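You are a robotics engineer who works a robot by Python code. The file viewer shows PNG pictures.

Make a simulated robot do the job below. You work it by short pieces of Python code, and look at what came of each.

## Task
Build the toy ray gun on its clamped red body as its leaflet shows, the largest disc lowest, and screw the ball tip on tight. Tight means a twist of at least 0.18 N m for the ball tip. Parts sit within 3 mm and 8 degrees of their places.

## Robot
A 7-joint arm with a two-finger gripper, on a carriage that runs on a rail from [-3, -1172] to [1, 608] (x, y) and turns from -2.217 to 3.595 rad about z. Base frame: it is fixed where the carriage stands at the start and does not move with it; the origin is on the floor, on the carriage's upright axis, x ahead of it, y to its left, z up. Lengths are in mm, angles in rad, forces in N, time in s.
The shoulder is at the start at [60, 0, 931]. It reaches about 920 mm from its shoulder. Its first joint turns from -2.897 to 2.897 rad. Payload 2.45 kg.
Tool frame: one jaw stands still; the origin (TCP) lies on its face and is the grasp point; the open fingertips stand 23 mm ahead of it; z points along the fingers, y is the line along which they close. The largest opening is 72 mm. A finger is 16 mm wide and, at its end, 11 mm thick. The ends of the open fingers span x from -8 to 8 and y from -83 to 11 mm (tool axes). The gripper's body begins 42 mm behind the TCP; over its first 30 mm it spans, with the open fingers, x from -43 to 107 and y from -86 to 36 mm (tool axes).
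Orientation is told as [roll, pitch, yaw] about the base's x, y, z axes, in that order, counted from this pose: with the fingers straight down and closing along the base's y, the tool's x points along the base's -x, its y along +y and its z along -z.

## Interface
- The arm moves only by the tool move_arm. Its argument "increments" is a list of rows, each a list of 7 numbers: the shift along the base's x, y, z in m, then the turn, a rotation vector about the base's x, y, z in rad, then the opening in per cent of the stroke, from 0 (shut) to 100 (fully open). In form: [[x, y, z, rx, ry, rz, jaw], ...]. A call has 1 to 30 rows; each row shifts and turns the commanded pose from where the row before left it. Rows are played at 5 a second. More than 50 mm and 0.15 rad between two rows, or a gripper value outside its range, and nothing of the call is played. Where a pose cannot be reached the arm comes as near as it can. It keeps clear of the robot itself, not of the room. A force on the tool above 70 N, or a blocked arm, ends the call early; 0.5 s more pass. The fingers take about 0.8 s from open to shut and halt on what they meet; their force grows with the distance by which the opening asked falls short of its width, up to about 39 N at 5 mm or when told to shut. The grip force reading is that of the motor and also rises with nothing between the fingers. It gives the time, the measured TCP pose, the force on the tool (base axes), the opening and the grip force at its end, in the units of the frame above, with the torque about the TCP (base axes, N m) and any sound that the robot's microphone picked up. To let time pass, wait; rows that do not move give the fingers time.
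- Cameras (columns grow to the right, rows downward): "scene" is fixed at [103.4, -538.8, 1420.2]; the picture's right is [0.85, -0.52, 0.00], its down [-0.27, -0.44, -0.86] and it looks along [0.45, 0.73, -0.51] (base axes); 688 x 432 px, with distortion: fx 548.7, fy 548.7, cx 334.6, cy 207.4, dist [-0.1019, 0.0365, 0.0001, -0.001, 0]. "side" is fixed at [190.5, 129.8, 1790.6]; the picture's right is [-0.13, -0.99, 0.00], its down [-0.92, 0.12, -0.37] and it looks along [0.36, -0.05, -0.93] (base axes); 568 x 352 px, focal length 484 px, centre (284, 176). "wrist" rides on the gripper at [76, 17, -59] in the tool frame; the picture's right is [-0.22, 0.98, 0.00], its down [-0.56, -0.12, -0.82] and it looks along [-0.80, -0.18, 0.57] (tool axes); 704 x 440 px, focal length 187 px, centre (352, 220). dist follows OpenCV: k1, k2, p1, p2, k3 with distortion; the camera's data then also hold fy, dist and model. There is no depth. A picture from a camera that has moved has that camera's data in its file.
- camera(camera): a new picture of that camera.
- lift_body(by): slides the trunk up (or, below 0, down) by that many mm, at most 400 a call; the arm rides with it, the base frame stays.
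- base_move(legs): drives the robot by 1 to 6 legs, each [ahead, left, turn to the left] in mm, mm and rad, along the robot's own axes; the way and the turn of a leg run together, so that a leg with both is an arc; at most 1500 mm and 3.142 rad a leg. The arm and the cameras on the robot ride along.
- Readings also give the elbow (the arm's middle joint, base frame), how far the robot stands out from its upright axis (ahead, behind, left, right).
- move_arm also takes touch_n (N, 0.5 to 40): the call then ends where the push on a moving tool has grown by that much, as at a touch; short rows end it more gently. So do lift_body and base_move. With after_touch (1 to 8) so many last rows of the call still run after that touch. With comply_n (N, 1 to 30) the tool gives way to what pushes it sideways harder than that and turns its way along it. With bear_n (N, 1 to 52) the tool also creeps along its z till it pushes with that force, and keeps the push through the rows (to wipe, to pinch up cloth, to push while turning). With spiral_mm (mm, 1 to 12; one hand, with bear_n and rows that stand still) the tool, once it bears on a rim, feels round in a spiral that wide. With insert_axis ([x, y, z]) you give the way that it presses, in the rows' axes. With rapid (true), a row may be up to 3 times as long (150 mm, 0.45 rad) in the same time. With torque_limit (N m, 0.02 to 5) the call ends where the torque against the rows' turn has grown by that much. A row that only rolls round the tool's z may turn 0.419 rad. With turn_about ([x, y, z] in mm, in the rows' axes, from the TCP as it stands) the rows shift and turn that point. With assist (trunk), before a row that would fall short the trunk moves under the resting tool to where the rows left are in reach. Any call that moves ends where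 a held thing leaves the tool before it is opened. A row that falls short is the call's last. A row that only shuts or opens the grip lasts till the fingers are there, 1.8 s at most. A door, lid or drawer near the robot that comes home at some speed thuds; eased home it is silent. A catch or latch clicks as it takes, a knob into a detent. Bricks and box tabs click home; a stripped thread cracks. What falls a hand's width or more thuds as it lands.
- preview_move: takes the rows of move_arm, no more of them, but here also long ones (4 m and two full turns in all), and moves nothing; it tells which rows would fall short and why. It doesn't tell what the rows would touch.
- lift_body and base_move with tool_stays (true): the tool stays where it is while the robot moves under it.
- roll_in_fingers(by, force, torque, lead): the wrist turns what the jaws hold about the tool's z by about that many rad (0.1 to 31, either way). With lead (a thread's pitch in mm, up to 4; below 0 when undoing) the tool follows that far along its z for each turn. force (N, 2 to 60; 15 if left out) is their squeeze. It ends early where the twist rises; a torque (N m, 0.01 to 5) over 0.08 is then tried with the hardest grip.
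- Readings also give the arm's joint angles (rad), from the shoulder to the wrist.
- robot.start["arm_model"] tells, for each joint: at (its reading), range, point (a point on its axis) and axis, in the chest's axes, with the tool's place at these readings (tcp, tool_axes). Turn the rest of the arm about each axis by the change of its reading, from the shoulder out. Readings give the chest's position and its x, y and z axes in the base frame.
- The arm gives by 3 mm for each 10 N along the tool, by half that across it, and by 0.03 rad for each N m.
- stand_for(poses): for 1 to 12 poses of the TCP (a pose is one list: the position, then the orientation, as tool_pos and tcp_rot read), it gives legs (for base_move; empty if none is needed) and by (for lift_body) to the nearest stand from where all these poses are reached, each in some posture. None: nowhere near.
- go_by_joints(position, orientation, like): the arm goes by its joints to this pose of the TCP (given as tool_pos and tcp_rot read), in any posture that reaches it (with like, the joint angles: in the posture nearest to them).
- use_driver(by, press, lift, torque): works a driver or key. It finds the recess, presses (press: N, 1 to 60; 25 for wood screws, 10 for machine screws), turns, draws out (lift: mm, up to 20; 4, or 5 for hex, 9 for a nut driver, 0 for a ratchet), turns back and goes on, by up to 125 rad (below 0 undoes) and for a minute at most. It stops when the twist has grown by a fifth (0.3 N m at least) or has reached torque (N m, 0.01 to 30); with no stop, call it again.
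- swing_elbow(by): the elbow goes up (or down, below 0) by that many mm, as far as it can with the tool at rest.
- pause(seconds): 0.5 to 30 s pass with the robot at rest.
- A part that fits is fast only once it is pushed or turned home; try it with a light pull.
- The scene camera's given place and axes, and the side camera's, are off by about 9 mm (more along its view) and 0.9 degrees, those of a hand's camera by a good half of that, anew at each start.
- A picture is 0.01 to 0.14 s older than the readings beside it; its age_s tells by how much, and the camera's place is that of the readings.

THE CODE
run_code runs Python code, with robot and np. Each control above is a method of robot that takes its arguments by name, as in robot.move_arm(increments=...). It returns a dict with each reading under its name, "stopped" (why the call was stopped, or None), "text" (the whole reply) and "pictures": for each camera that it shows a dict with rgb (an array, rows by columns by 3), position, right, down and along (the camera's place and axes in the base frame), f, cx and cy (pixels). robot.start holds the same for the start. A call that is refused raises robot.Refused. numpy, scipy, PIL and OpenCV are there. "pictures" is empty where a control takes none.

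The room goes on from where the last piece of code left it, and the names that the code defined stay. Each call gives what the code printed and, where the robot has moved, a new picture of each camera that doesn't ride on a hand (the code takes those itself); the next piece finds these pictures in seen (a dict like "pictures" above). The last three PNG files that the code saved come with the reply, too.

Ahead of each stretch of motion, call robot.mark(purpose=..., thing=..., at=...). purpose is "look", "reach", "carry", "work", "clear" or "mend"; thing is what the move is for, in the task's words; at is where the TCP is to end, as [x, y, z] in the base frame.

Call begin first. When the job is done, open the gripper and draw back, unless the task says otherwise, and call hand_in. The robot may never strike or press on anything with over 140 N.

Request:
begin()

```text
The code runs in /workdir/runs/start0.
clock: 0.0
tool_pos: [287.8, 378.6, 1149.2]
tcp_rot: [0.002, 0.0, -0.001]
force: [-1.0, -0.5, -0.3]
torque: [-0.01, 0.0, 0.03]
finger_gap: 71.9
grip_force: 0.0
joint angles: [-0.468, 0.237, 0.721, 1.471, -0.719, 1.801, 0.625]
elbow: [157.7, 79.3, 1320.3]
trunk travel left (down, up): [-414.0, 176.0]
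robot x, y, heading: [-1.8, -0.9, -0.005]
stands out: [350.0, 228.0, 818.0, 1382.0]
chest position: [-0.3, 0.3, 930.6]
chest axes: [[1.0, 0.0, 0.0], [0.0, 1.0, 0.0], [0.0, 0.0, 1.0]]
at 0 s; pictures: scene, side
```

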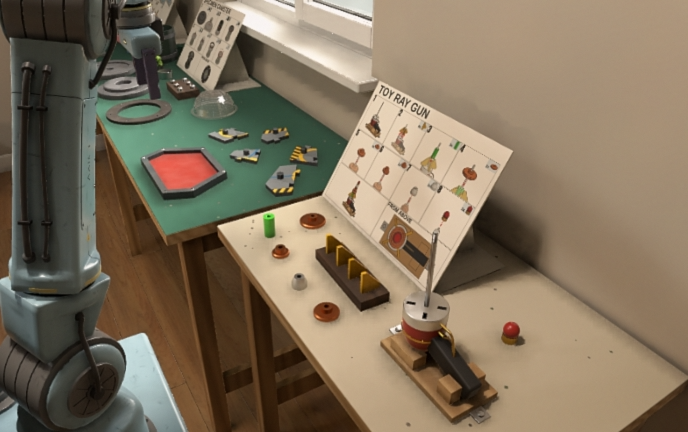

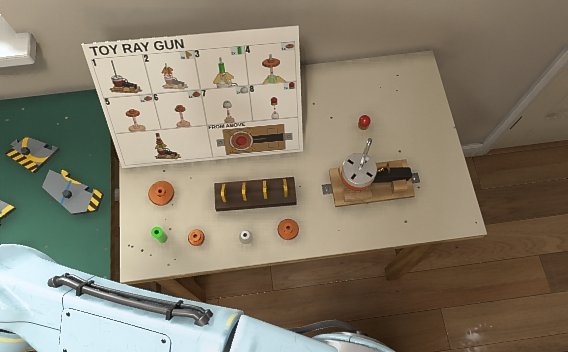

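```python
from PIL import Image
import cv2
print({k:(v if k not in('pictures',) else list(v.keys())) for k,v in robot.start.items()})
P=robot.start['pictures']
for c in P: print(c,{k:v for k,v in P[c].items() if k!='rgb'})
def crop(p,box,s,name):
    im=Image.fromarray(p['rgb'] if isinstance(p,dict) else p).crop(box)
    im=im.resize((int(im.width*s),int(im.height*s)),Image.BICUBIC); im.save(name)
crop(P['side'],(70,15,320,180),5,'a.png')
crop(P['scene'],(310,70,530,300),5,'b.png')
crop(P['side'],(120,100,440,280),4,'c.png')
```

```text
{'stopped': None, 'text': 'clock: 0.0\ntool_pos: [287.8, 378.6, 1149.2]\ntcp_rot: [0.002, 0.0, -0.001]\nforce: [-1.0, -0.5, -0.3]\ntorque: [-0.01, 0.0, 0.03]\nfinger_gap: 71.9\ngrip_force: 0.0\njoint angles: [-0.468, 0.237, 0.721, 1.471, -0.719, 1.801, 0.625]\nelbow: [157.7, 79.3, 1320.3]\ntrunk travel left (down, up): [-414.0, 176.0]\nrobot x, y, heading: [-1.8, -0.9, -0.005]\nstands out: [350.0, 228.0, 818.0, 1382.0]\nchest position: [-0.3, 0.3, 930.6]\nchest axes: [[1.0, 0.0, 0.0], [0.0, 1.0, 0.0], [0.0, 0.0, 1.0]]', 'clock': 0.0, 'tool_pos': [287.8, 378.6, 1149.2], 'tcp_rot': [0.002, 0.0, -0.001], 'force': [-1.0, -0.5, -0.3], 'torque': [-0.01, 0.0, 0.03], 'finger_gap': 71.9, 'grip_force': 0.0, 'joint angles': [-0.468, 0.237, 0.721, 1.471, -0.719, 1.801, 0.625], 'elbow': [157.7, 79.3, 1320.3], 'trunk travel left (down, up)': [-414.0, 176.0], 'robot x, y, heading': [-1.8, -0.9, -0.005], 'stands out': [350.0, 228.0, 818.0, 1382.0], 'chest position': [-0.3, 0.3, 930.6], 'chest axes': [[1.0, 0.0, 0.0], [0.0, 1.0, 0.0], [0.0, 0.0, 1.0]], 'pictures': ['scene', 'wrist', 'side'], 'arm_model': {'at': [-0.46775, 0.23736, 0.72047, 1.47061, -0.71873, 1.80048, 0.6243], 'range': [[-2.86234, 2.86234], [-1.46608, 2.05949], [-2.56563, 2.56563], [0.03491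, 2.56563], [-2.86234, 2.86234], [-2.86234, 2.86234], [-3.00197, 3.00197]], 'point': [[60.0, 0.0, -168.4], [60.0, 0.0, 0.0], [85.6, 12.9, 118.3], [158.8, 78.2, 387.7], [204.2, 174.6, 417.3], [286.5, 378.3, 400.0], [286.6, 378.3, 330.0]], 'axis': [[0.0, 0.0, -1.0], [-0.4508, 0.8926, 0.0], [0.2099, 0.106, 0.972], [-0.9112, 0.3817, 0.1551], [0.3738, 0.9242, -0.0786], [-0.5057, 0.7032, -0.4997], [0.0003, 0.0009, -1.0]], 'slides': [False, False, False, False, False, False, False], 'tcp': [286.6, 378.4, 218.4], 'tool_axes': [[-1.0, 0.0003, -0.0003], [0.0003, 1.0, 0.0009], [0.0003, 0.0009, -1.0]]}}
scene {'position': array([ 103.4, -538.8, 1420.2]), 'right': array([ 0.8514, -0.5245,  0.    ]), 'down': array([-0.2687, -0.4361, -0.8588]), 'along': array([ 0.4505,  0.7312, -0.5122]), 'f': 548.7, 'cx': 334.6, 'cy': 207.4, 'fy': 548.7, 'dist': array([-1.019e-01,  3.650e-02,  1.000e-04, -1.000e-03,  0.000e+00]), 'model': 'radial', 'age_s': 0.015}
wrist {'position': array([ 211. ,  395.1, 1208.2]), 'right': array([0.2182, 0.9759, 0.0033]), 'down': array([ 0.5589, -0.1278,  0.8194]), 'along': array([ 0.8   , -0.1769, -0.5733]), 'f': 186.7, 'cx': 352.0, 'cy': 220.0, 'age_s': 0.049}
side {'position': array([ 190.5,  129.8, 1790.6]), 'right': array([-0.1263, -0.992 ,  0.    ]), 'down': array([-0.9229,  0.1175, -0.3668]), 'along': array([ 0.3638, -0.0463, -0.9303]), 'f': 483.6, 'cx': 284.0, 'cy': 176.0, 'age_s': 0.028}
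at 0 s; pictures: a.png, b.png, c.png
```

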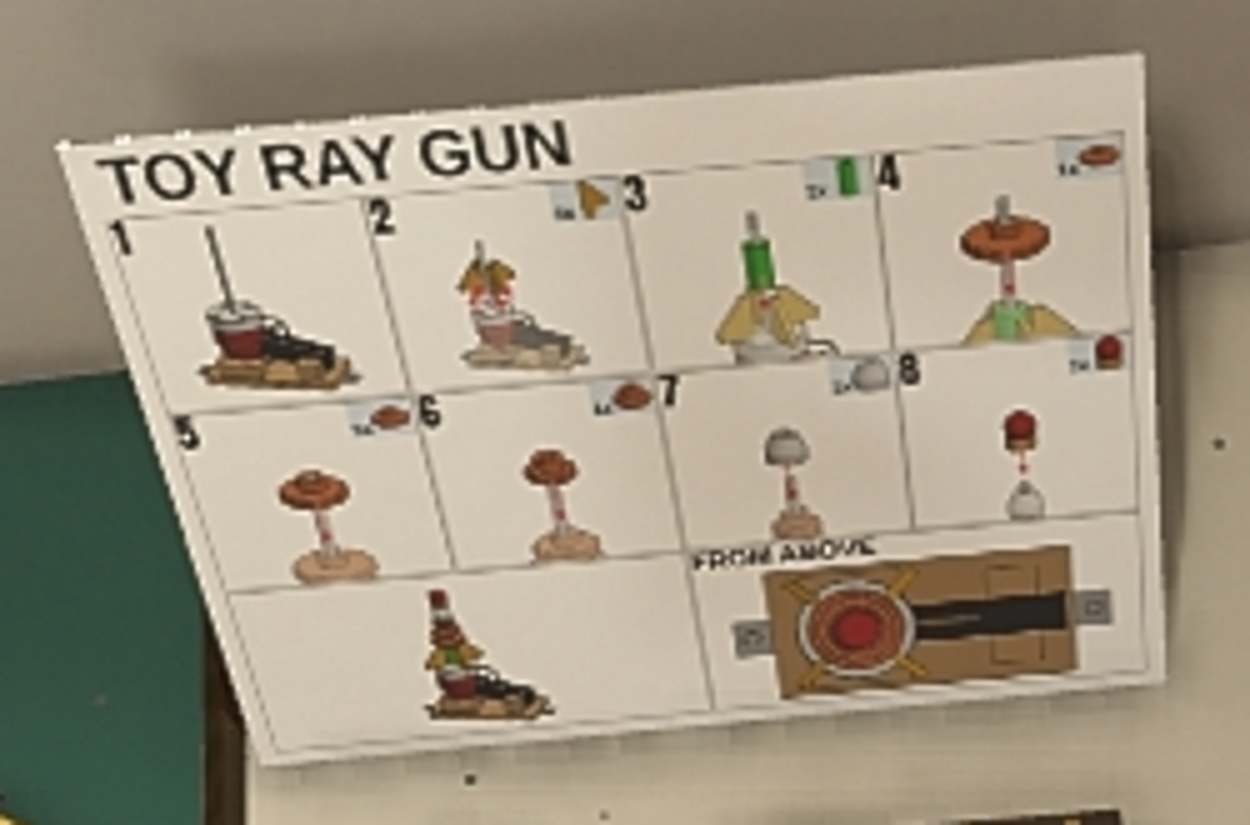

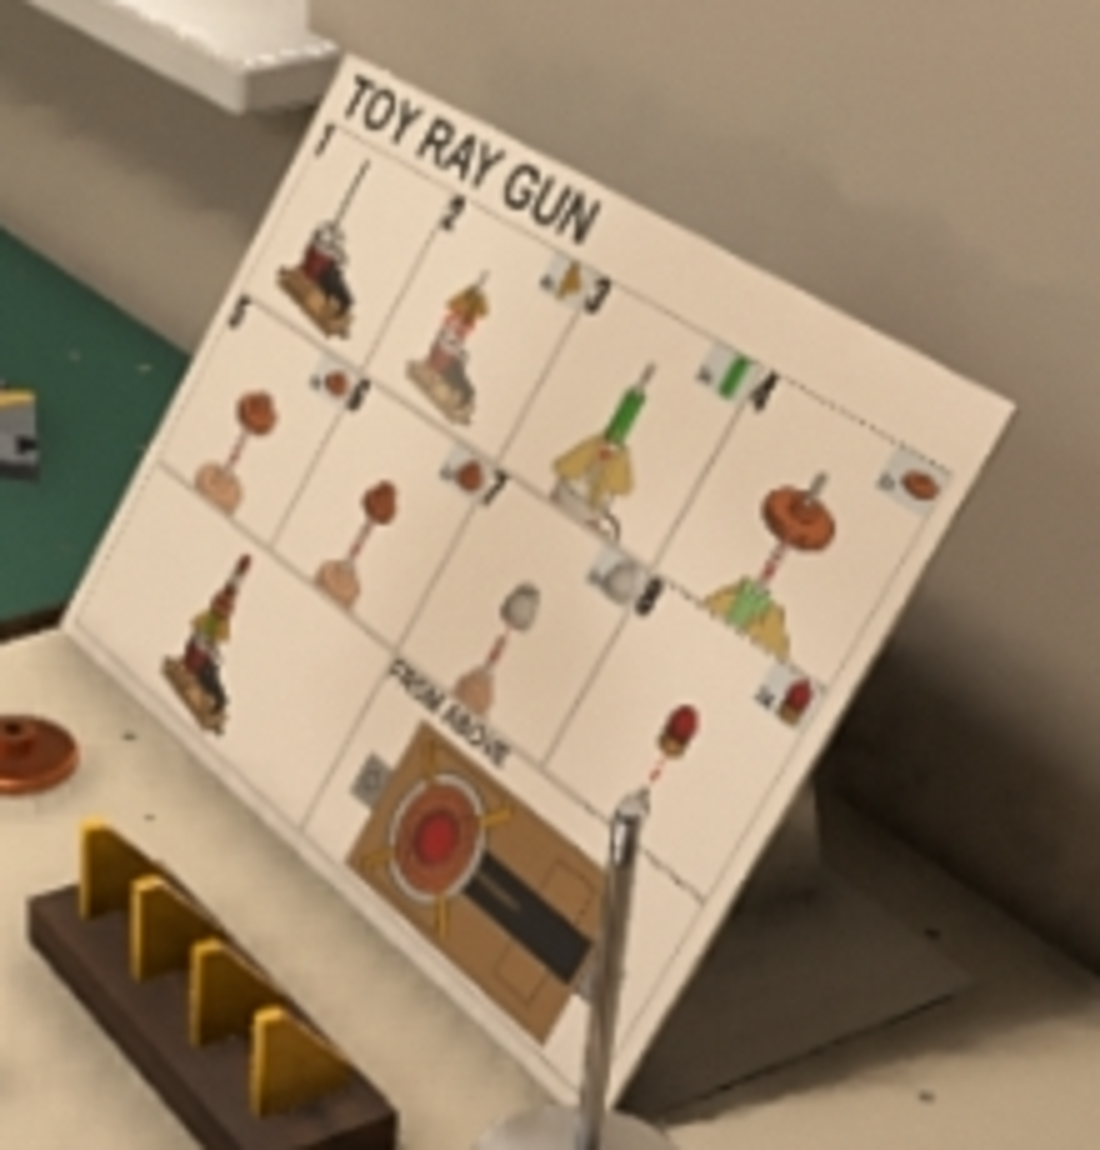

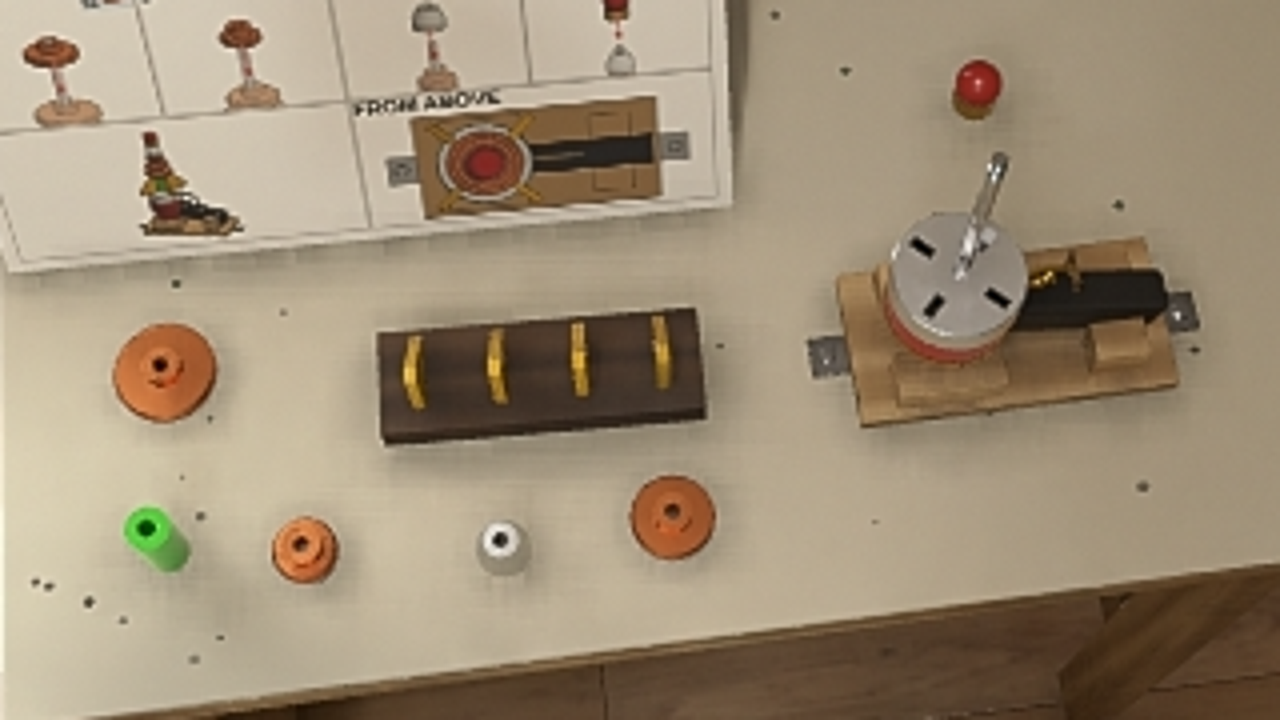

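```python
def avg(cam,n=8):
    ps=[robot.camera(camera=cam)['pictures'][cam] for i in range(n)]
    p=dict(ps[-1]); p['rgb']=np.clip(np.mean([q['rgb'].astype(float) for q in ps],0)+.5,0,255).astype(np.uint8); return p
S0=avg('scene');D0=avg('side');W0=avg('wrist')
crop(S0,(245,190,405,335),7,'a.png')
crop(S0,(365,220,545,432),6,'b.png')
crop(W0,(0,0,704,440),2,'c.png')
print(robot.camera(camera='side')['text'])
```

```text
taken
at 0 s; pictures: a.png, b.png, c.png
```

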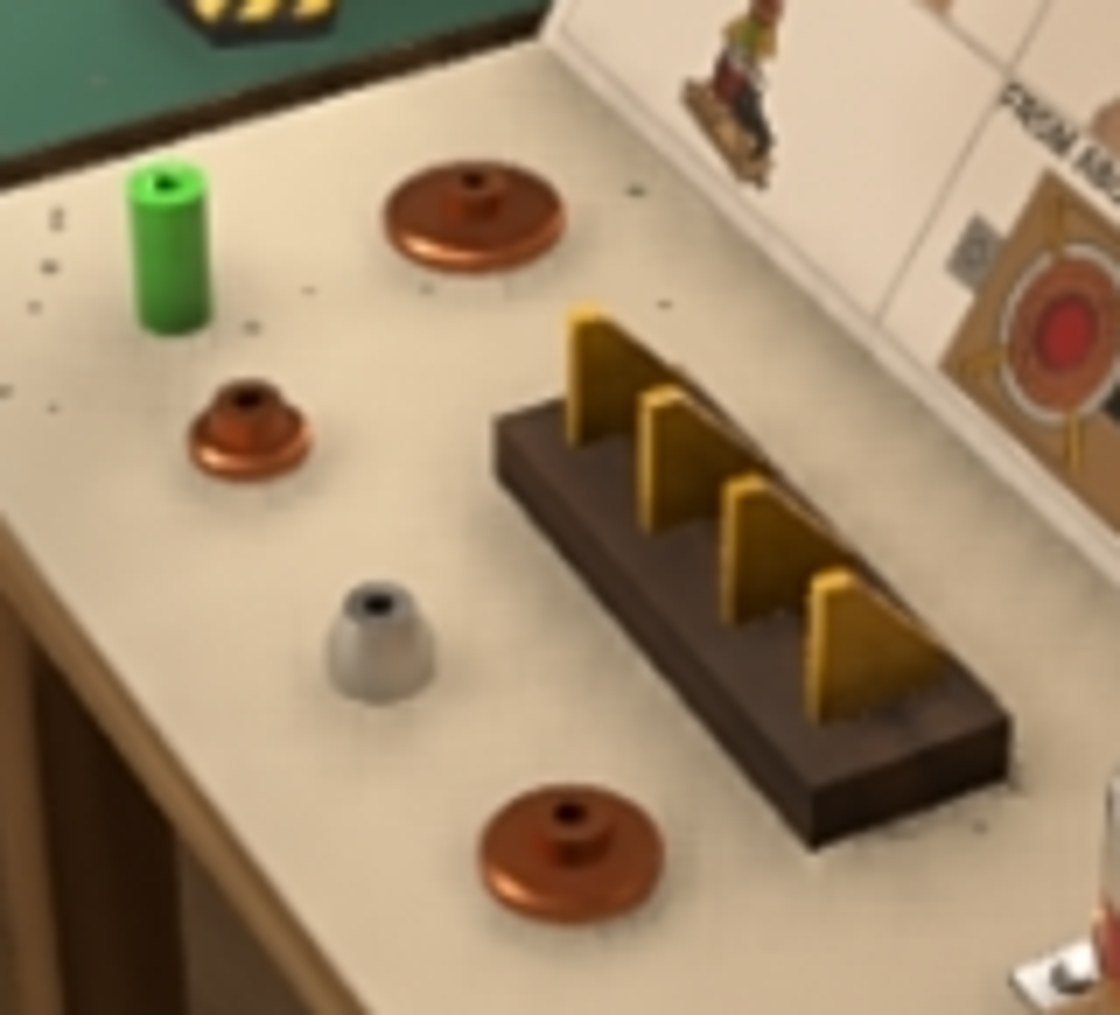

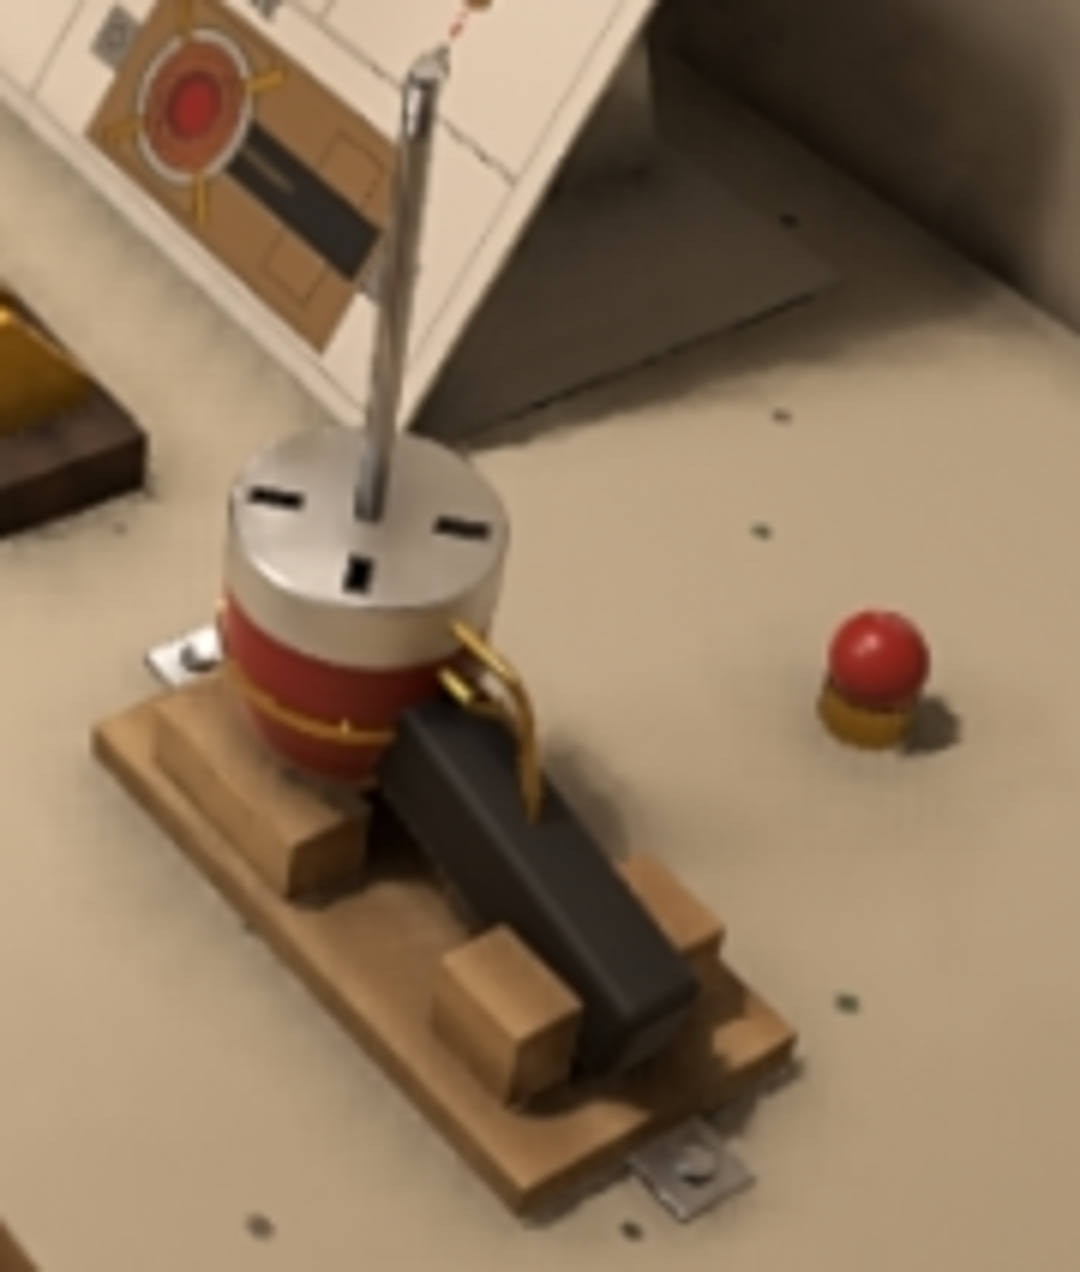

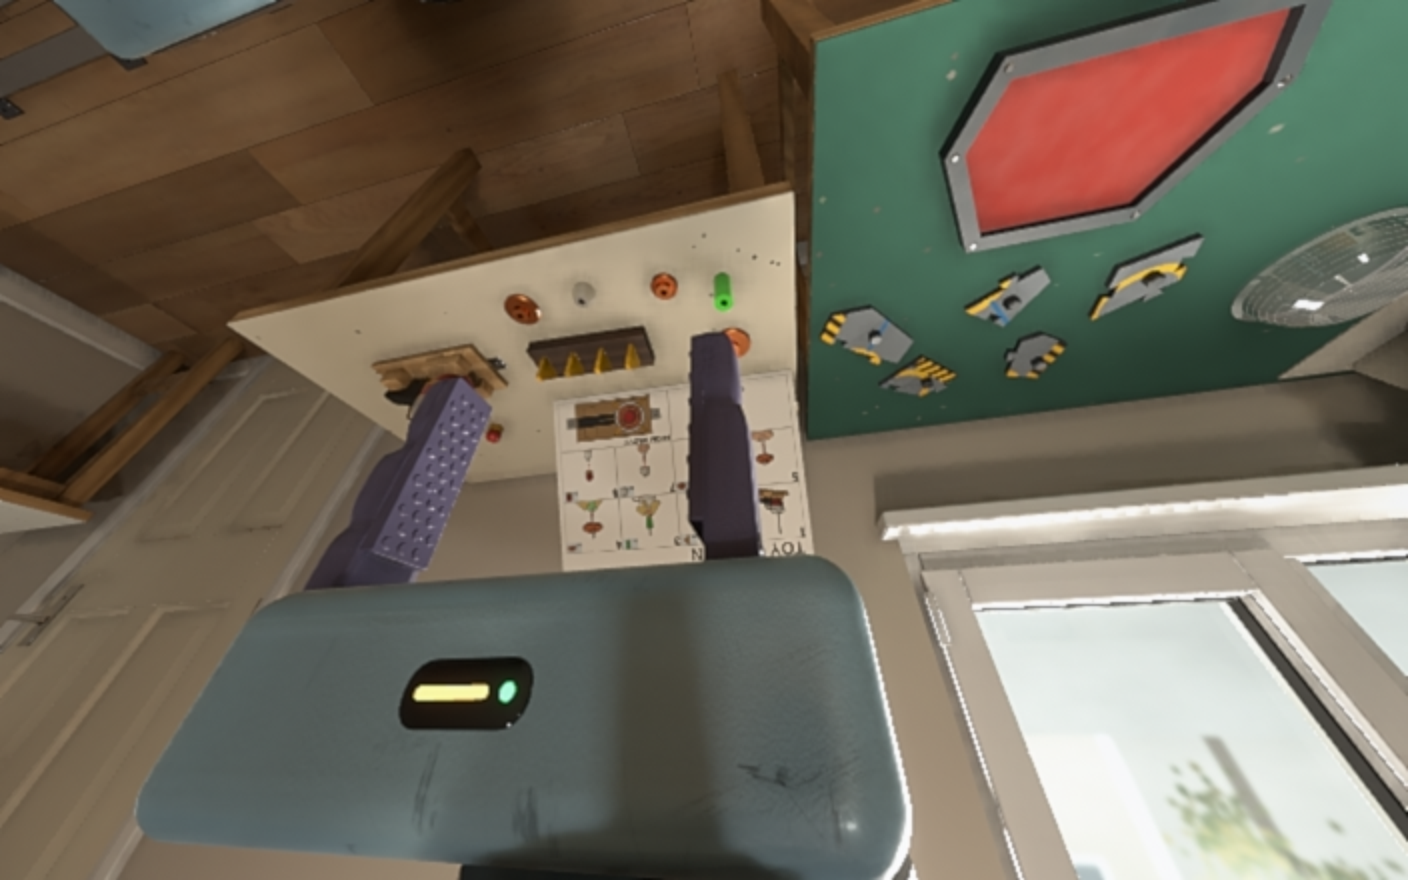

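```python
from PIL import ImageDraw
from scipy.spatial.transform import Rotation as Rot
from scipy.optimize import least_squares
def camR(p): 
    M=np.array([p['right'],p['down'],p['along']],float); u,s,vt=np.linalg.svd(M); return u@vt
def proj(p,X):
    X=np.atleast_2d(np.array(X,float)); c=(X-p['position'])@camR(p).T
    x=c[:,0]/c[:,2];y=c[:,1]/c[:,2]
    if 'dist' in p:
        k1,k2,p1,p2,k3=p['dist'];r=x*x+y*y;g=1+k1*r+k2*r*r+k3*r**3
        x,y=x*g+2*p1*x*y+p2*(r+2*x*x),y*g+p1*(r+2*y*y)+2*p2*x*y
    return np.stack([p['f']*x+p['cx'],p.get('fy',p['f'])*y+p['cy']],1)
def ray(p,uv):
    x=(uv[0]-p['cx'])/p['f'];y=(uv[1]-p['cy'])/p.get('fy',p['f'])
    if 'dist' in p:
        K=np.array([[p['f'],0,p['cx']],[0,p['fy'],p['cy']],[0,0,1]])
        x,y=cv2.undistortPoints(np.array([[uv]],float),K,np.array(p['dist'],float))[0,0]
    d=camR(p).T@np.array([x,y,1.]);return d/np.linalg.norm(d)
def onz(p,uv,z):
    d=ray(p,uv);o=np.array(p['position']);return o+d*(z-o[2])/d[2]
def tri(obs):
    A=np.zeros((3,3));b=np.zeros(3)
    for p,uv in obs:
        d=ray(p,uv);M=np.eye(3)-np.outer(d,d);A+=M;b+=M@p['position']
    X=np.linalg.solve(A,b)
    return X,[np.round(proj(p,X)[0]-uv,1) for p,uv in obs]
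def gcrop(p,box,s,name,step=10,pts=None,gain=1):
    a=p['rgb'] if isinstance(p,dict) else p
    if gain!=1: a=(255*(a/255.)**(1/gain)).astype(np.uint8)
    im=Image.fromarray(a).crop(box)
    im=im.resize((int(im.width*s),int(im.height*s)),Image.BICUBIC);d=ImageDraw.Draw(im)
    for u in range(-(-box[0]//step)*step,box[2],step):
        d.line([((u-box[0])*s,0),((u-box[0])*s,8)],fill=(0,255,255));d.text(((u-box[0])*s+2,8),str(u),fill=(0,255,255))
    for v in range(-(-box[1]//step)*step,box[3],step):
        d.line([(0,(v-box[1])*s),(8,(v-box[1])*s)],fill=(0,255,255));d.text((10,(v-box[1])*s-4),str(v),fill=(0,255,255))
    if pts is not None:
        for u,v in pts:
            x=(u-box[0])*s;y=(v-box[1])*s;d.ellipse([x-1.5,y-1.5,x+1.5,y+1.5],fill=(0,0,255) if 0 else (255,0,255))
    if name: im.save(name)
    return im
np.set_printoptions(precision=2,suppress=True,linewidth=150)
# coordinates: pixel-edge convention
sa=lambda x,y:(245+x/7,190+y/7); sb=lambda x,y:(365+x/6,220+y/6); dc=lambda x,y:(120+x/4,100+y/4)
for n,s,d in [('green',sa(167,183),dc(147,527)),('big',sa(474,180),dc(160,365)),('small',sa(247,398),dc(301,544)),('cone',sa(377,604),dc(500,540)),('mid',sa(569,813),dc(672,511)),
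 ('slotA',sb(276,497),dc(922,247)),('slotA2',sb(276,497),dc(934,305)),('slotB',sb(358,574),dc(999,298)),('slotB2',sb(358,574),dc(934,305)),('slotC2',sb(462,528),dc(999,298)),('ball',sb(879,660),dc(978,82)),('rodtop',sb(422,75),dc(999,160)),('rackc',sa(815,790),dc(706,403)),('rackc2',sa(497,420),dc(383,430)),('table',(217,226),(120.5,280))]:
    print(n,*tri([(S0,s),(D0,d)]))
gcrop(D0,(310,105,430,215),10,'a.png');gcrop(D0,(205,165,310,250),12,'b.png');gcrop(W0,(170,85,410,230),6,'c.png')
```

```text
green [486.91 355.53 822.38] [array([-3.2,  1.1]), array([ 0.6, -3.4])]
big [587.96 352.5  791.66] [array([-3.4,  1.3]), array([ 0.7, -3.5])]
small [475.3  281.97 793.33] [array([-3. ,  1.1]), array([ 0.5, -3. ])]
cone [462.31 177.6  794.85] [array([-2.5,  0.9]), array([ 0.4, -2.3])]
mid [466.92  85.38 789.61] [array([-2.1,  0.8]), array([ 0.3, -1.8])]
slotA [553.71 -52.63 867.17] [array([ 6.8, -3.4]), array([-1.1,  5.6])]
slotA2 [533.5  -57.51 871.95] [array([-1.3,  0.6]), array([ 0.2, -1. ])]
slotB [532.8  -91.06 872.13] [array([-1.2,  0.6]), array([ 0.2, -0.9])]
slotB2 [550.16 -66.02 841.74] [array([-4.6,  2. ]), array([ 0.9, -3.5])]
slotC2 [544.07 -96.19 878.5 ] [array([-10. ,   4.2]), array([ 2.2, -7.5])]
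ball [ 700.38 -125.76  785.78] [array([-1.2,  0.6]), array([ 0.3, -0.9])]
rodtop [ 551.35  -73.18 1001.84] [array([-1.7,  0.8]), array([ 0.4, -1.4])]
rackc [523.5   59.39 790.82] [array([-1.6,  0.6]), array([ 0.2, -1.3])]
rackc2 [531.32 234.36 794.04] [array([-2.4,  0.9]), array([ 0.4, -2.3])]
table [404.18 444.22 778.37] [array([-2.3,  0.7]), array([ 0.4, -2.5])]
at 0 s; pictures: a.png, b.png, c.png
```

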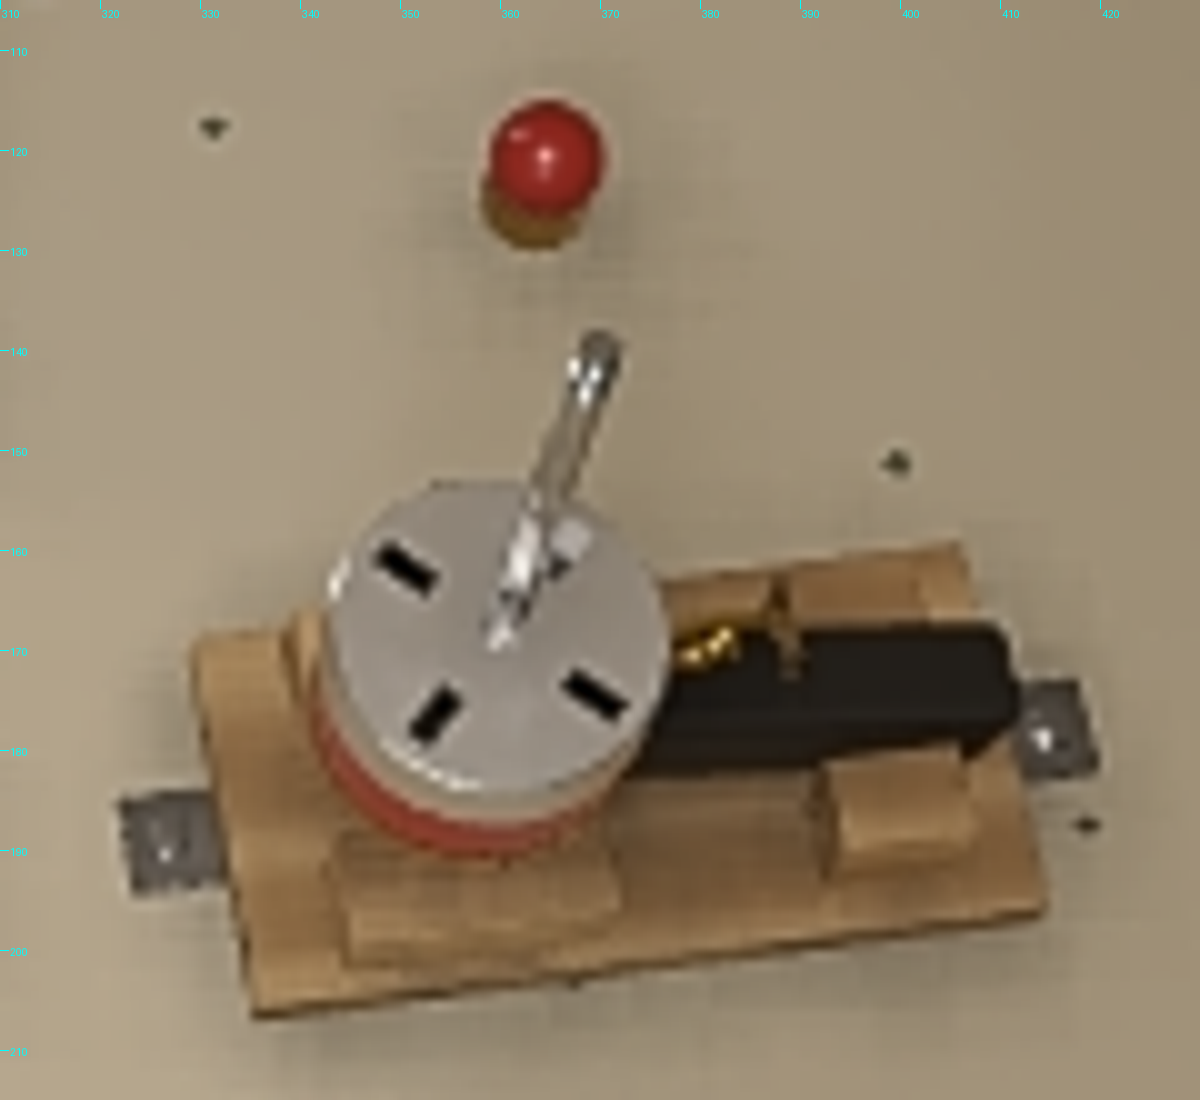

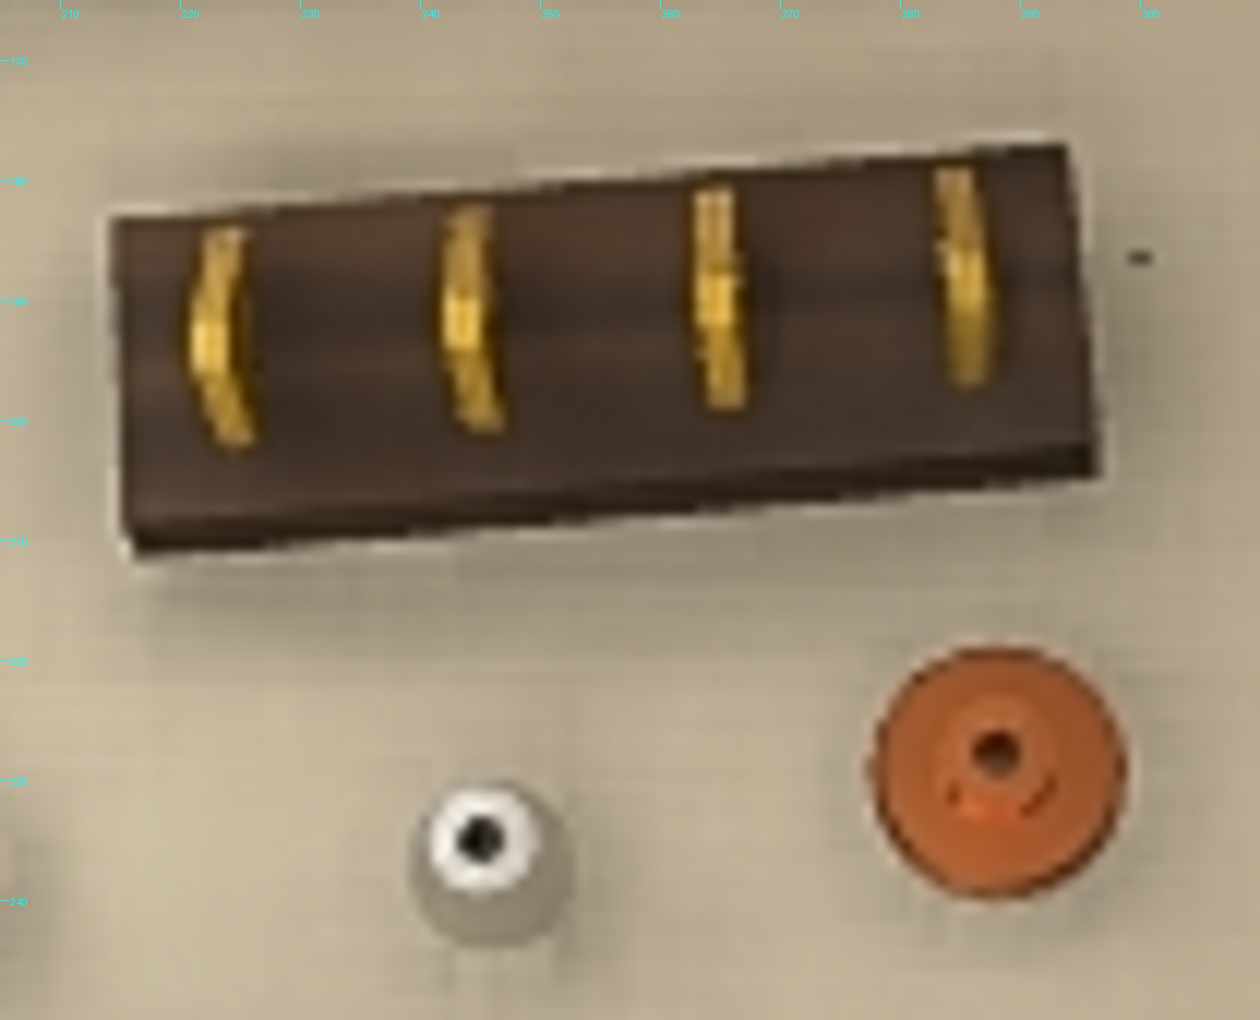

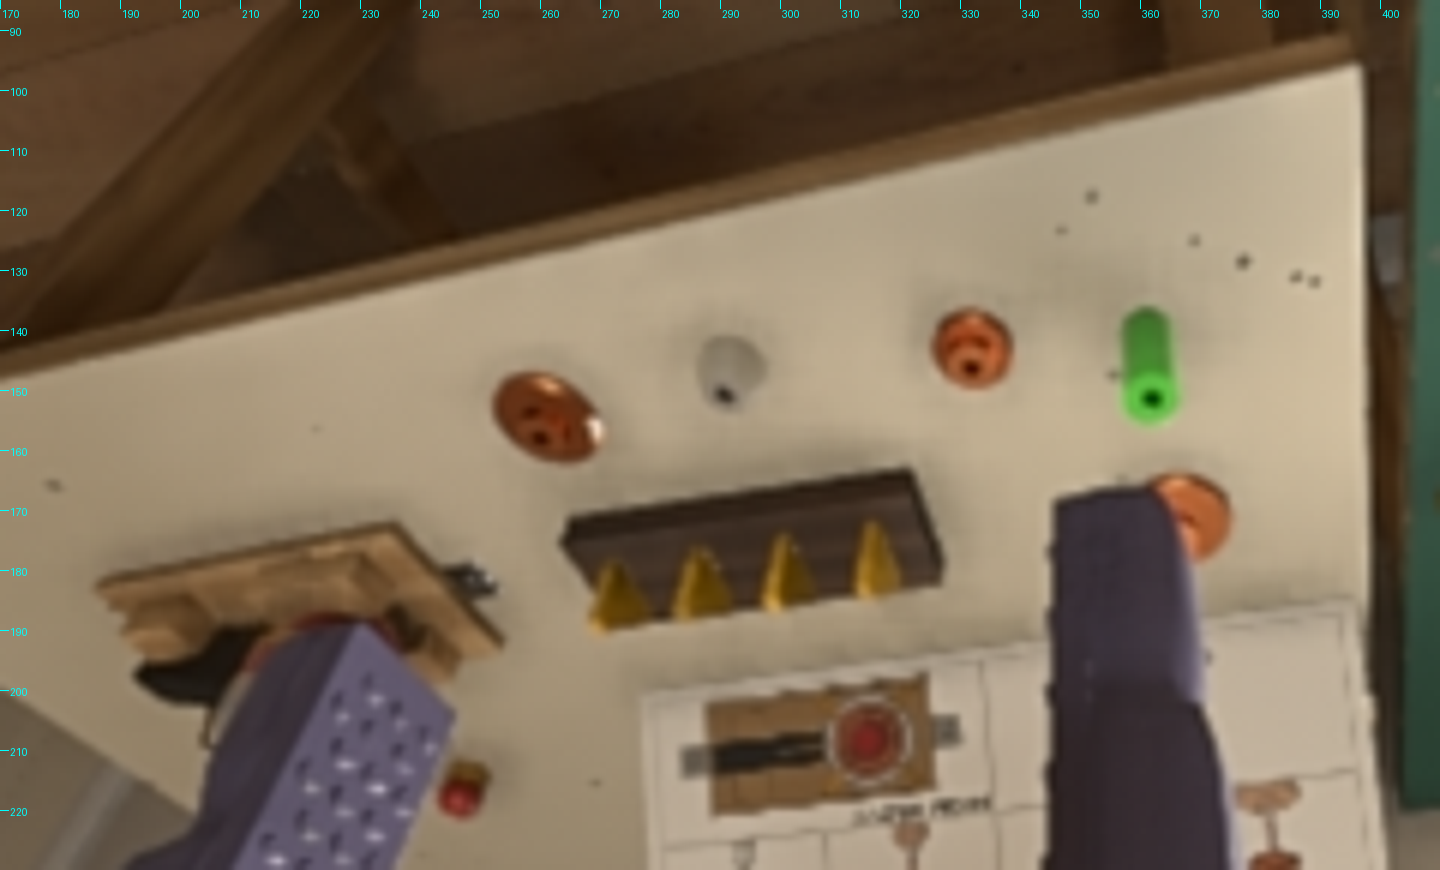

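```python
from scipy import ndimage as ni
def blob(p,uv,r=3,dark=True):
    g=p['rgb'].astype(float).mean(2);u,v=uv
    for it in range(4):
        R=int(np.ceil(r+2));i0,j0=int(v),int(u)
        if i0-R<0 or j0-R<0 or i0+R+1>g.shape[0] or j0+R+1>g.shape[1]: return None
        w=g[i0-R:i0+R+1,j0-R:j0+R+1];yy,xx=np.mgrid[i0-R:i0+R+1,j0-R:j0+R+1]+.5
        d=np.hypot(xx-u,yy-v);bg=np.median(w[(d>r)&(d<r+2)])
        a=(bg-w) if dark else (w-bg);a=a*(d<=r);a=np.clip(a-.25*a.max(),0,None)
        if a.sum()<=0:return None
        u,v=(a*xx).sum()/a.sum(),(a*yy).sum()/a.sum()
    return np.array([u,v])
def specks(p,s=1.0,th=5):
    g=p['rgb'].astype(float).mean(2);m=ni.median_filter(g,int(8*s)|1);d=ni.gaussian_filter(m-g,s*.7)
    out=[]
    for i,j in zip(*np.where((d==ni.maximum_filter(d,3))&(d>th)&(m>95))):
        R=int(5*s)
        if min(i,j)<R or i+R>=g.shape[0] or j+R>=g.shape[1]:continue
        if np.percentile(np.abs(g[i-R:i+R+1,j-R:j+R+1]-m[i,j]),75)<7:
            b=blob(p,(j+.5,i+.5),1.8*s)
            if b is not None: out.append(b)
    return out
for p,nm,box,s in [(D0,'a.png',(110,40,500,290),3.5),(S0,'b.png',(210,180,688,432),3),(W0,'c.png',(110,80,410,250),4.5)]:
    sp=[b for b in specks(p) if box[0]<b[0]<box[2] and box[1]<b[1]<box[3]]
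    im=gcrop(p,box,s,None,step=20,pts=sp);d=ImageDraw.Draw(im)
    for i,b in enumerate(sp): d.text(((b[0]-box[0])*s+5,(b[1]-box[1])*s),str(i),fill=(0,0,255))
    im.save(nm);p['sp']=sp
    print(nm,[(i,*np.round(onz(p,b,765)[:2]).astype(int).tolist()) for i,b in enumerate(sp)])
```

```text
a.png [(0, 956, 62), (1, 957, 93), (2, 959, 182), (3, 960, 210), (4, 961, 241), (5, 965, 445), (6, 892, 11), (7, 920, 260), (8, 901, 134), (9, 915, 259), (10, 924, 385), (11, 902, 258), (12, 912, 383), (13, 875, 134), (14, 887, 257), (15, 900, 381), (16, 822, -235), (17, 882, 256), (18, 888, 379), (19, 872, 256), (20, 864, 255), (21, 876, 377), (22, 865, 374), (23, 793, -186), (24, 780, -224), (25, 795, 135), (26, 806, 250), (27, 769, -17), (28, 801, 249), (29, 807, 364), (30, 792, 248), (31, 787, 248), (32, 772, 135), (33, 796, 362), (34, 775, 247), (35, 785, 360), (36, 770, 246), (37, 726, -53), (38, 762, 246), (39, 738, 54), (40, 773, 358), (41, 742, 135), (42, 762, 356), (43, 743, 264), (44, 745, 342), (45, 748, 446), (46, 672, -119), (47, 716, 242), (48, 711, 241), (49, 702, 240), (50, 697, 240), (51, 686, 239), (52, 682, 238), (53, 673, 238), (54, 619, -196), (55, 613, 290), (56, 522, 351), (57, 450, -173), (58, 429, -326), (59, 450, -24), (60, 474, 431), (61, 470, 424), (62, 459, 403), (63, 447, 385), (64, 431, 333), (65, 421, 348)]
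b.png [(0, 887, 419), (1, 873, 409), (2, 865, 402), (3, 856, 395), (4, 848, 388), (5, 840, 381), (6, 831, 375), (7, 902, 309), (8, 888, 300), (9, 880, 294), (10, 872, 288), (11, 860, 279), (12, 852, 274), (13, 766, 322), (14, 844, 269), (15, 748, 308), (16, 821, 252), (17, 492, 440), (18, 703, 272), (19, 542, 361), (20, 465, 397), (21, 632, 297), (22, 760, 176), (23, 438, 360), (24, 448, 344), (25, 689, 127), (26, 689, 108), (27, 734, -54), (28, 797, -190), (29, 825, -241), (30, 457, -19), (31, 782, -228), (32, 622, -197), (33, 454, -169)]
c.png [(0, 425, 349), (1, 435, 334), (2, 451, 385), (3, 464, 403), (4, 475, 424), (5, 479, 431), (6, 449, -25), (7, 449, -174), (8, 425, -327), (9, 605, -131), (10, 718, 217), (11, 823, 428), (12, 778, 203), (13, 725, -57), (14, 813, 41), (15, 809, -32), (16, 870, 179), (17, 948, 161), (18, 925, 24), (19, 919, -44)]
at 0 s; pictures: a.png, b.png, c.png
```

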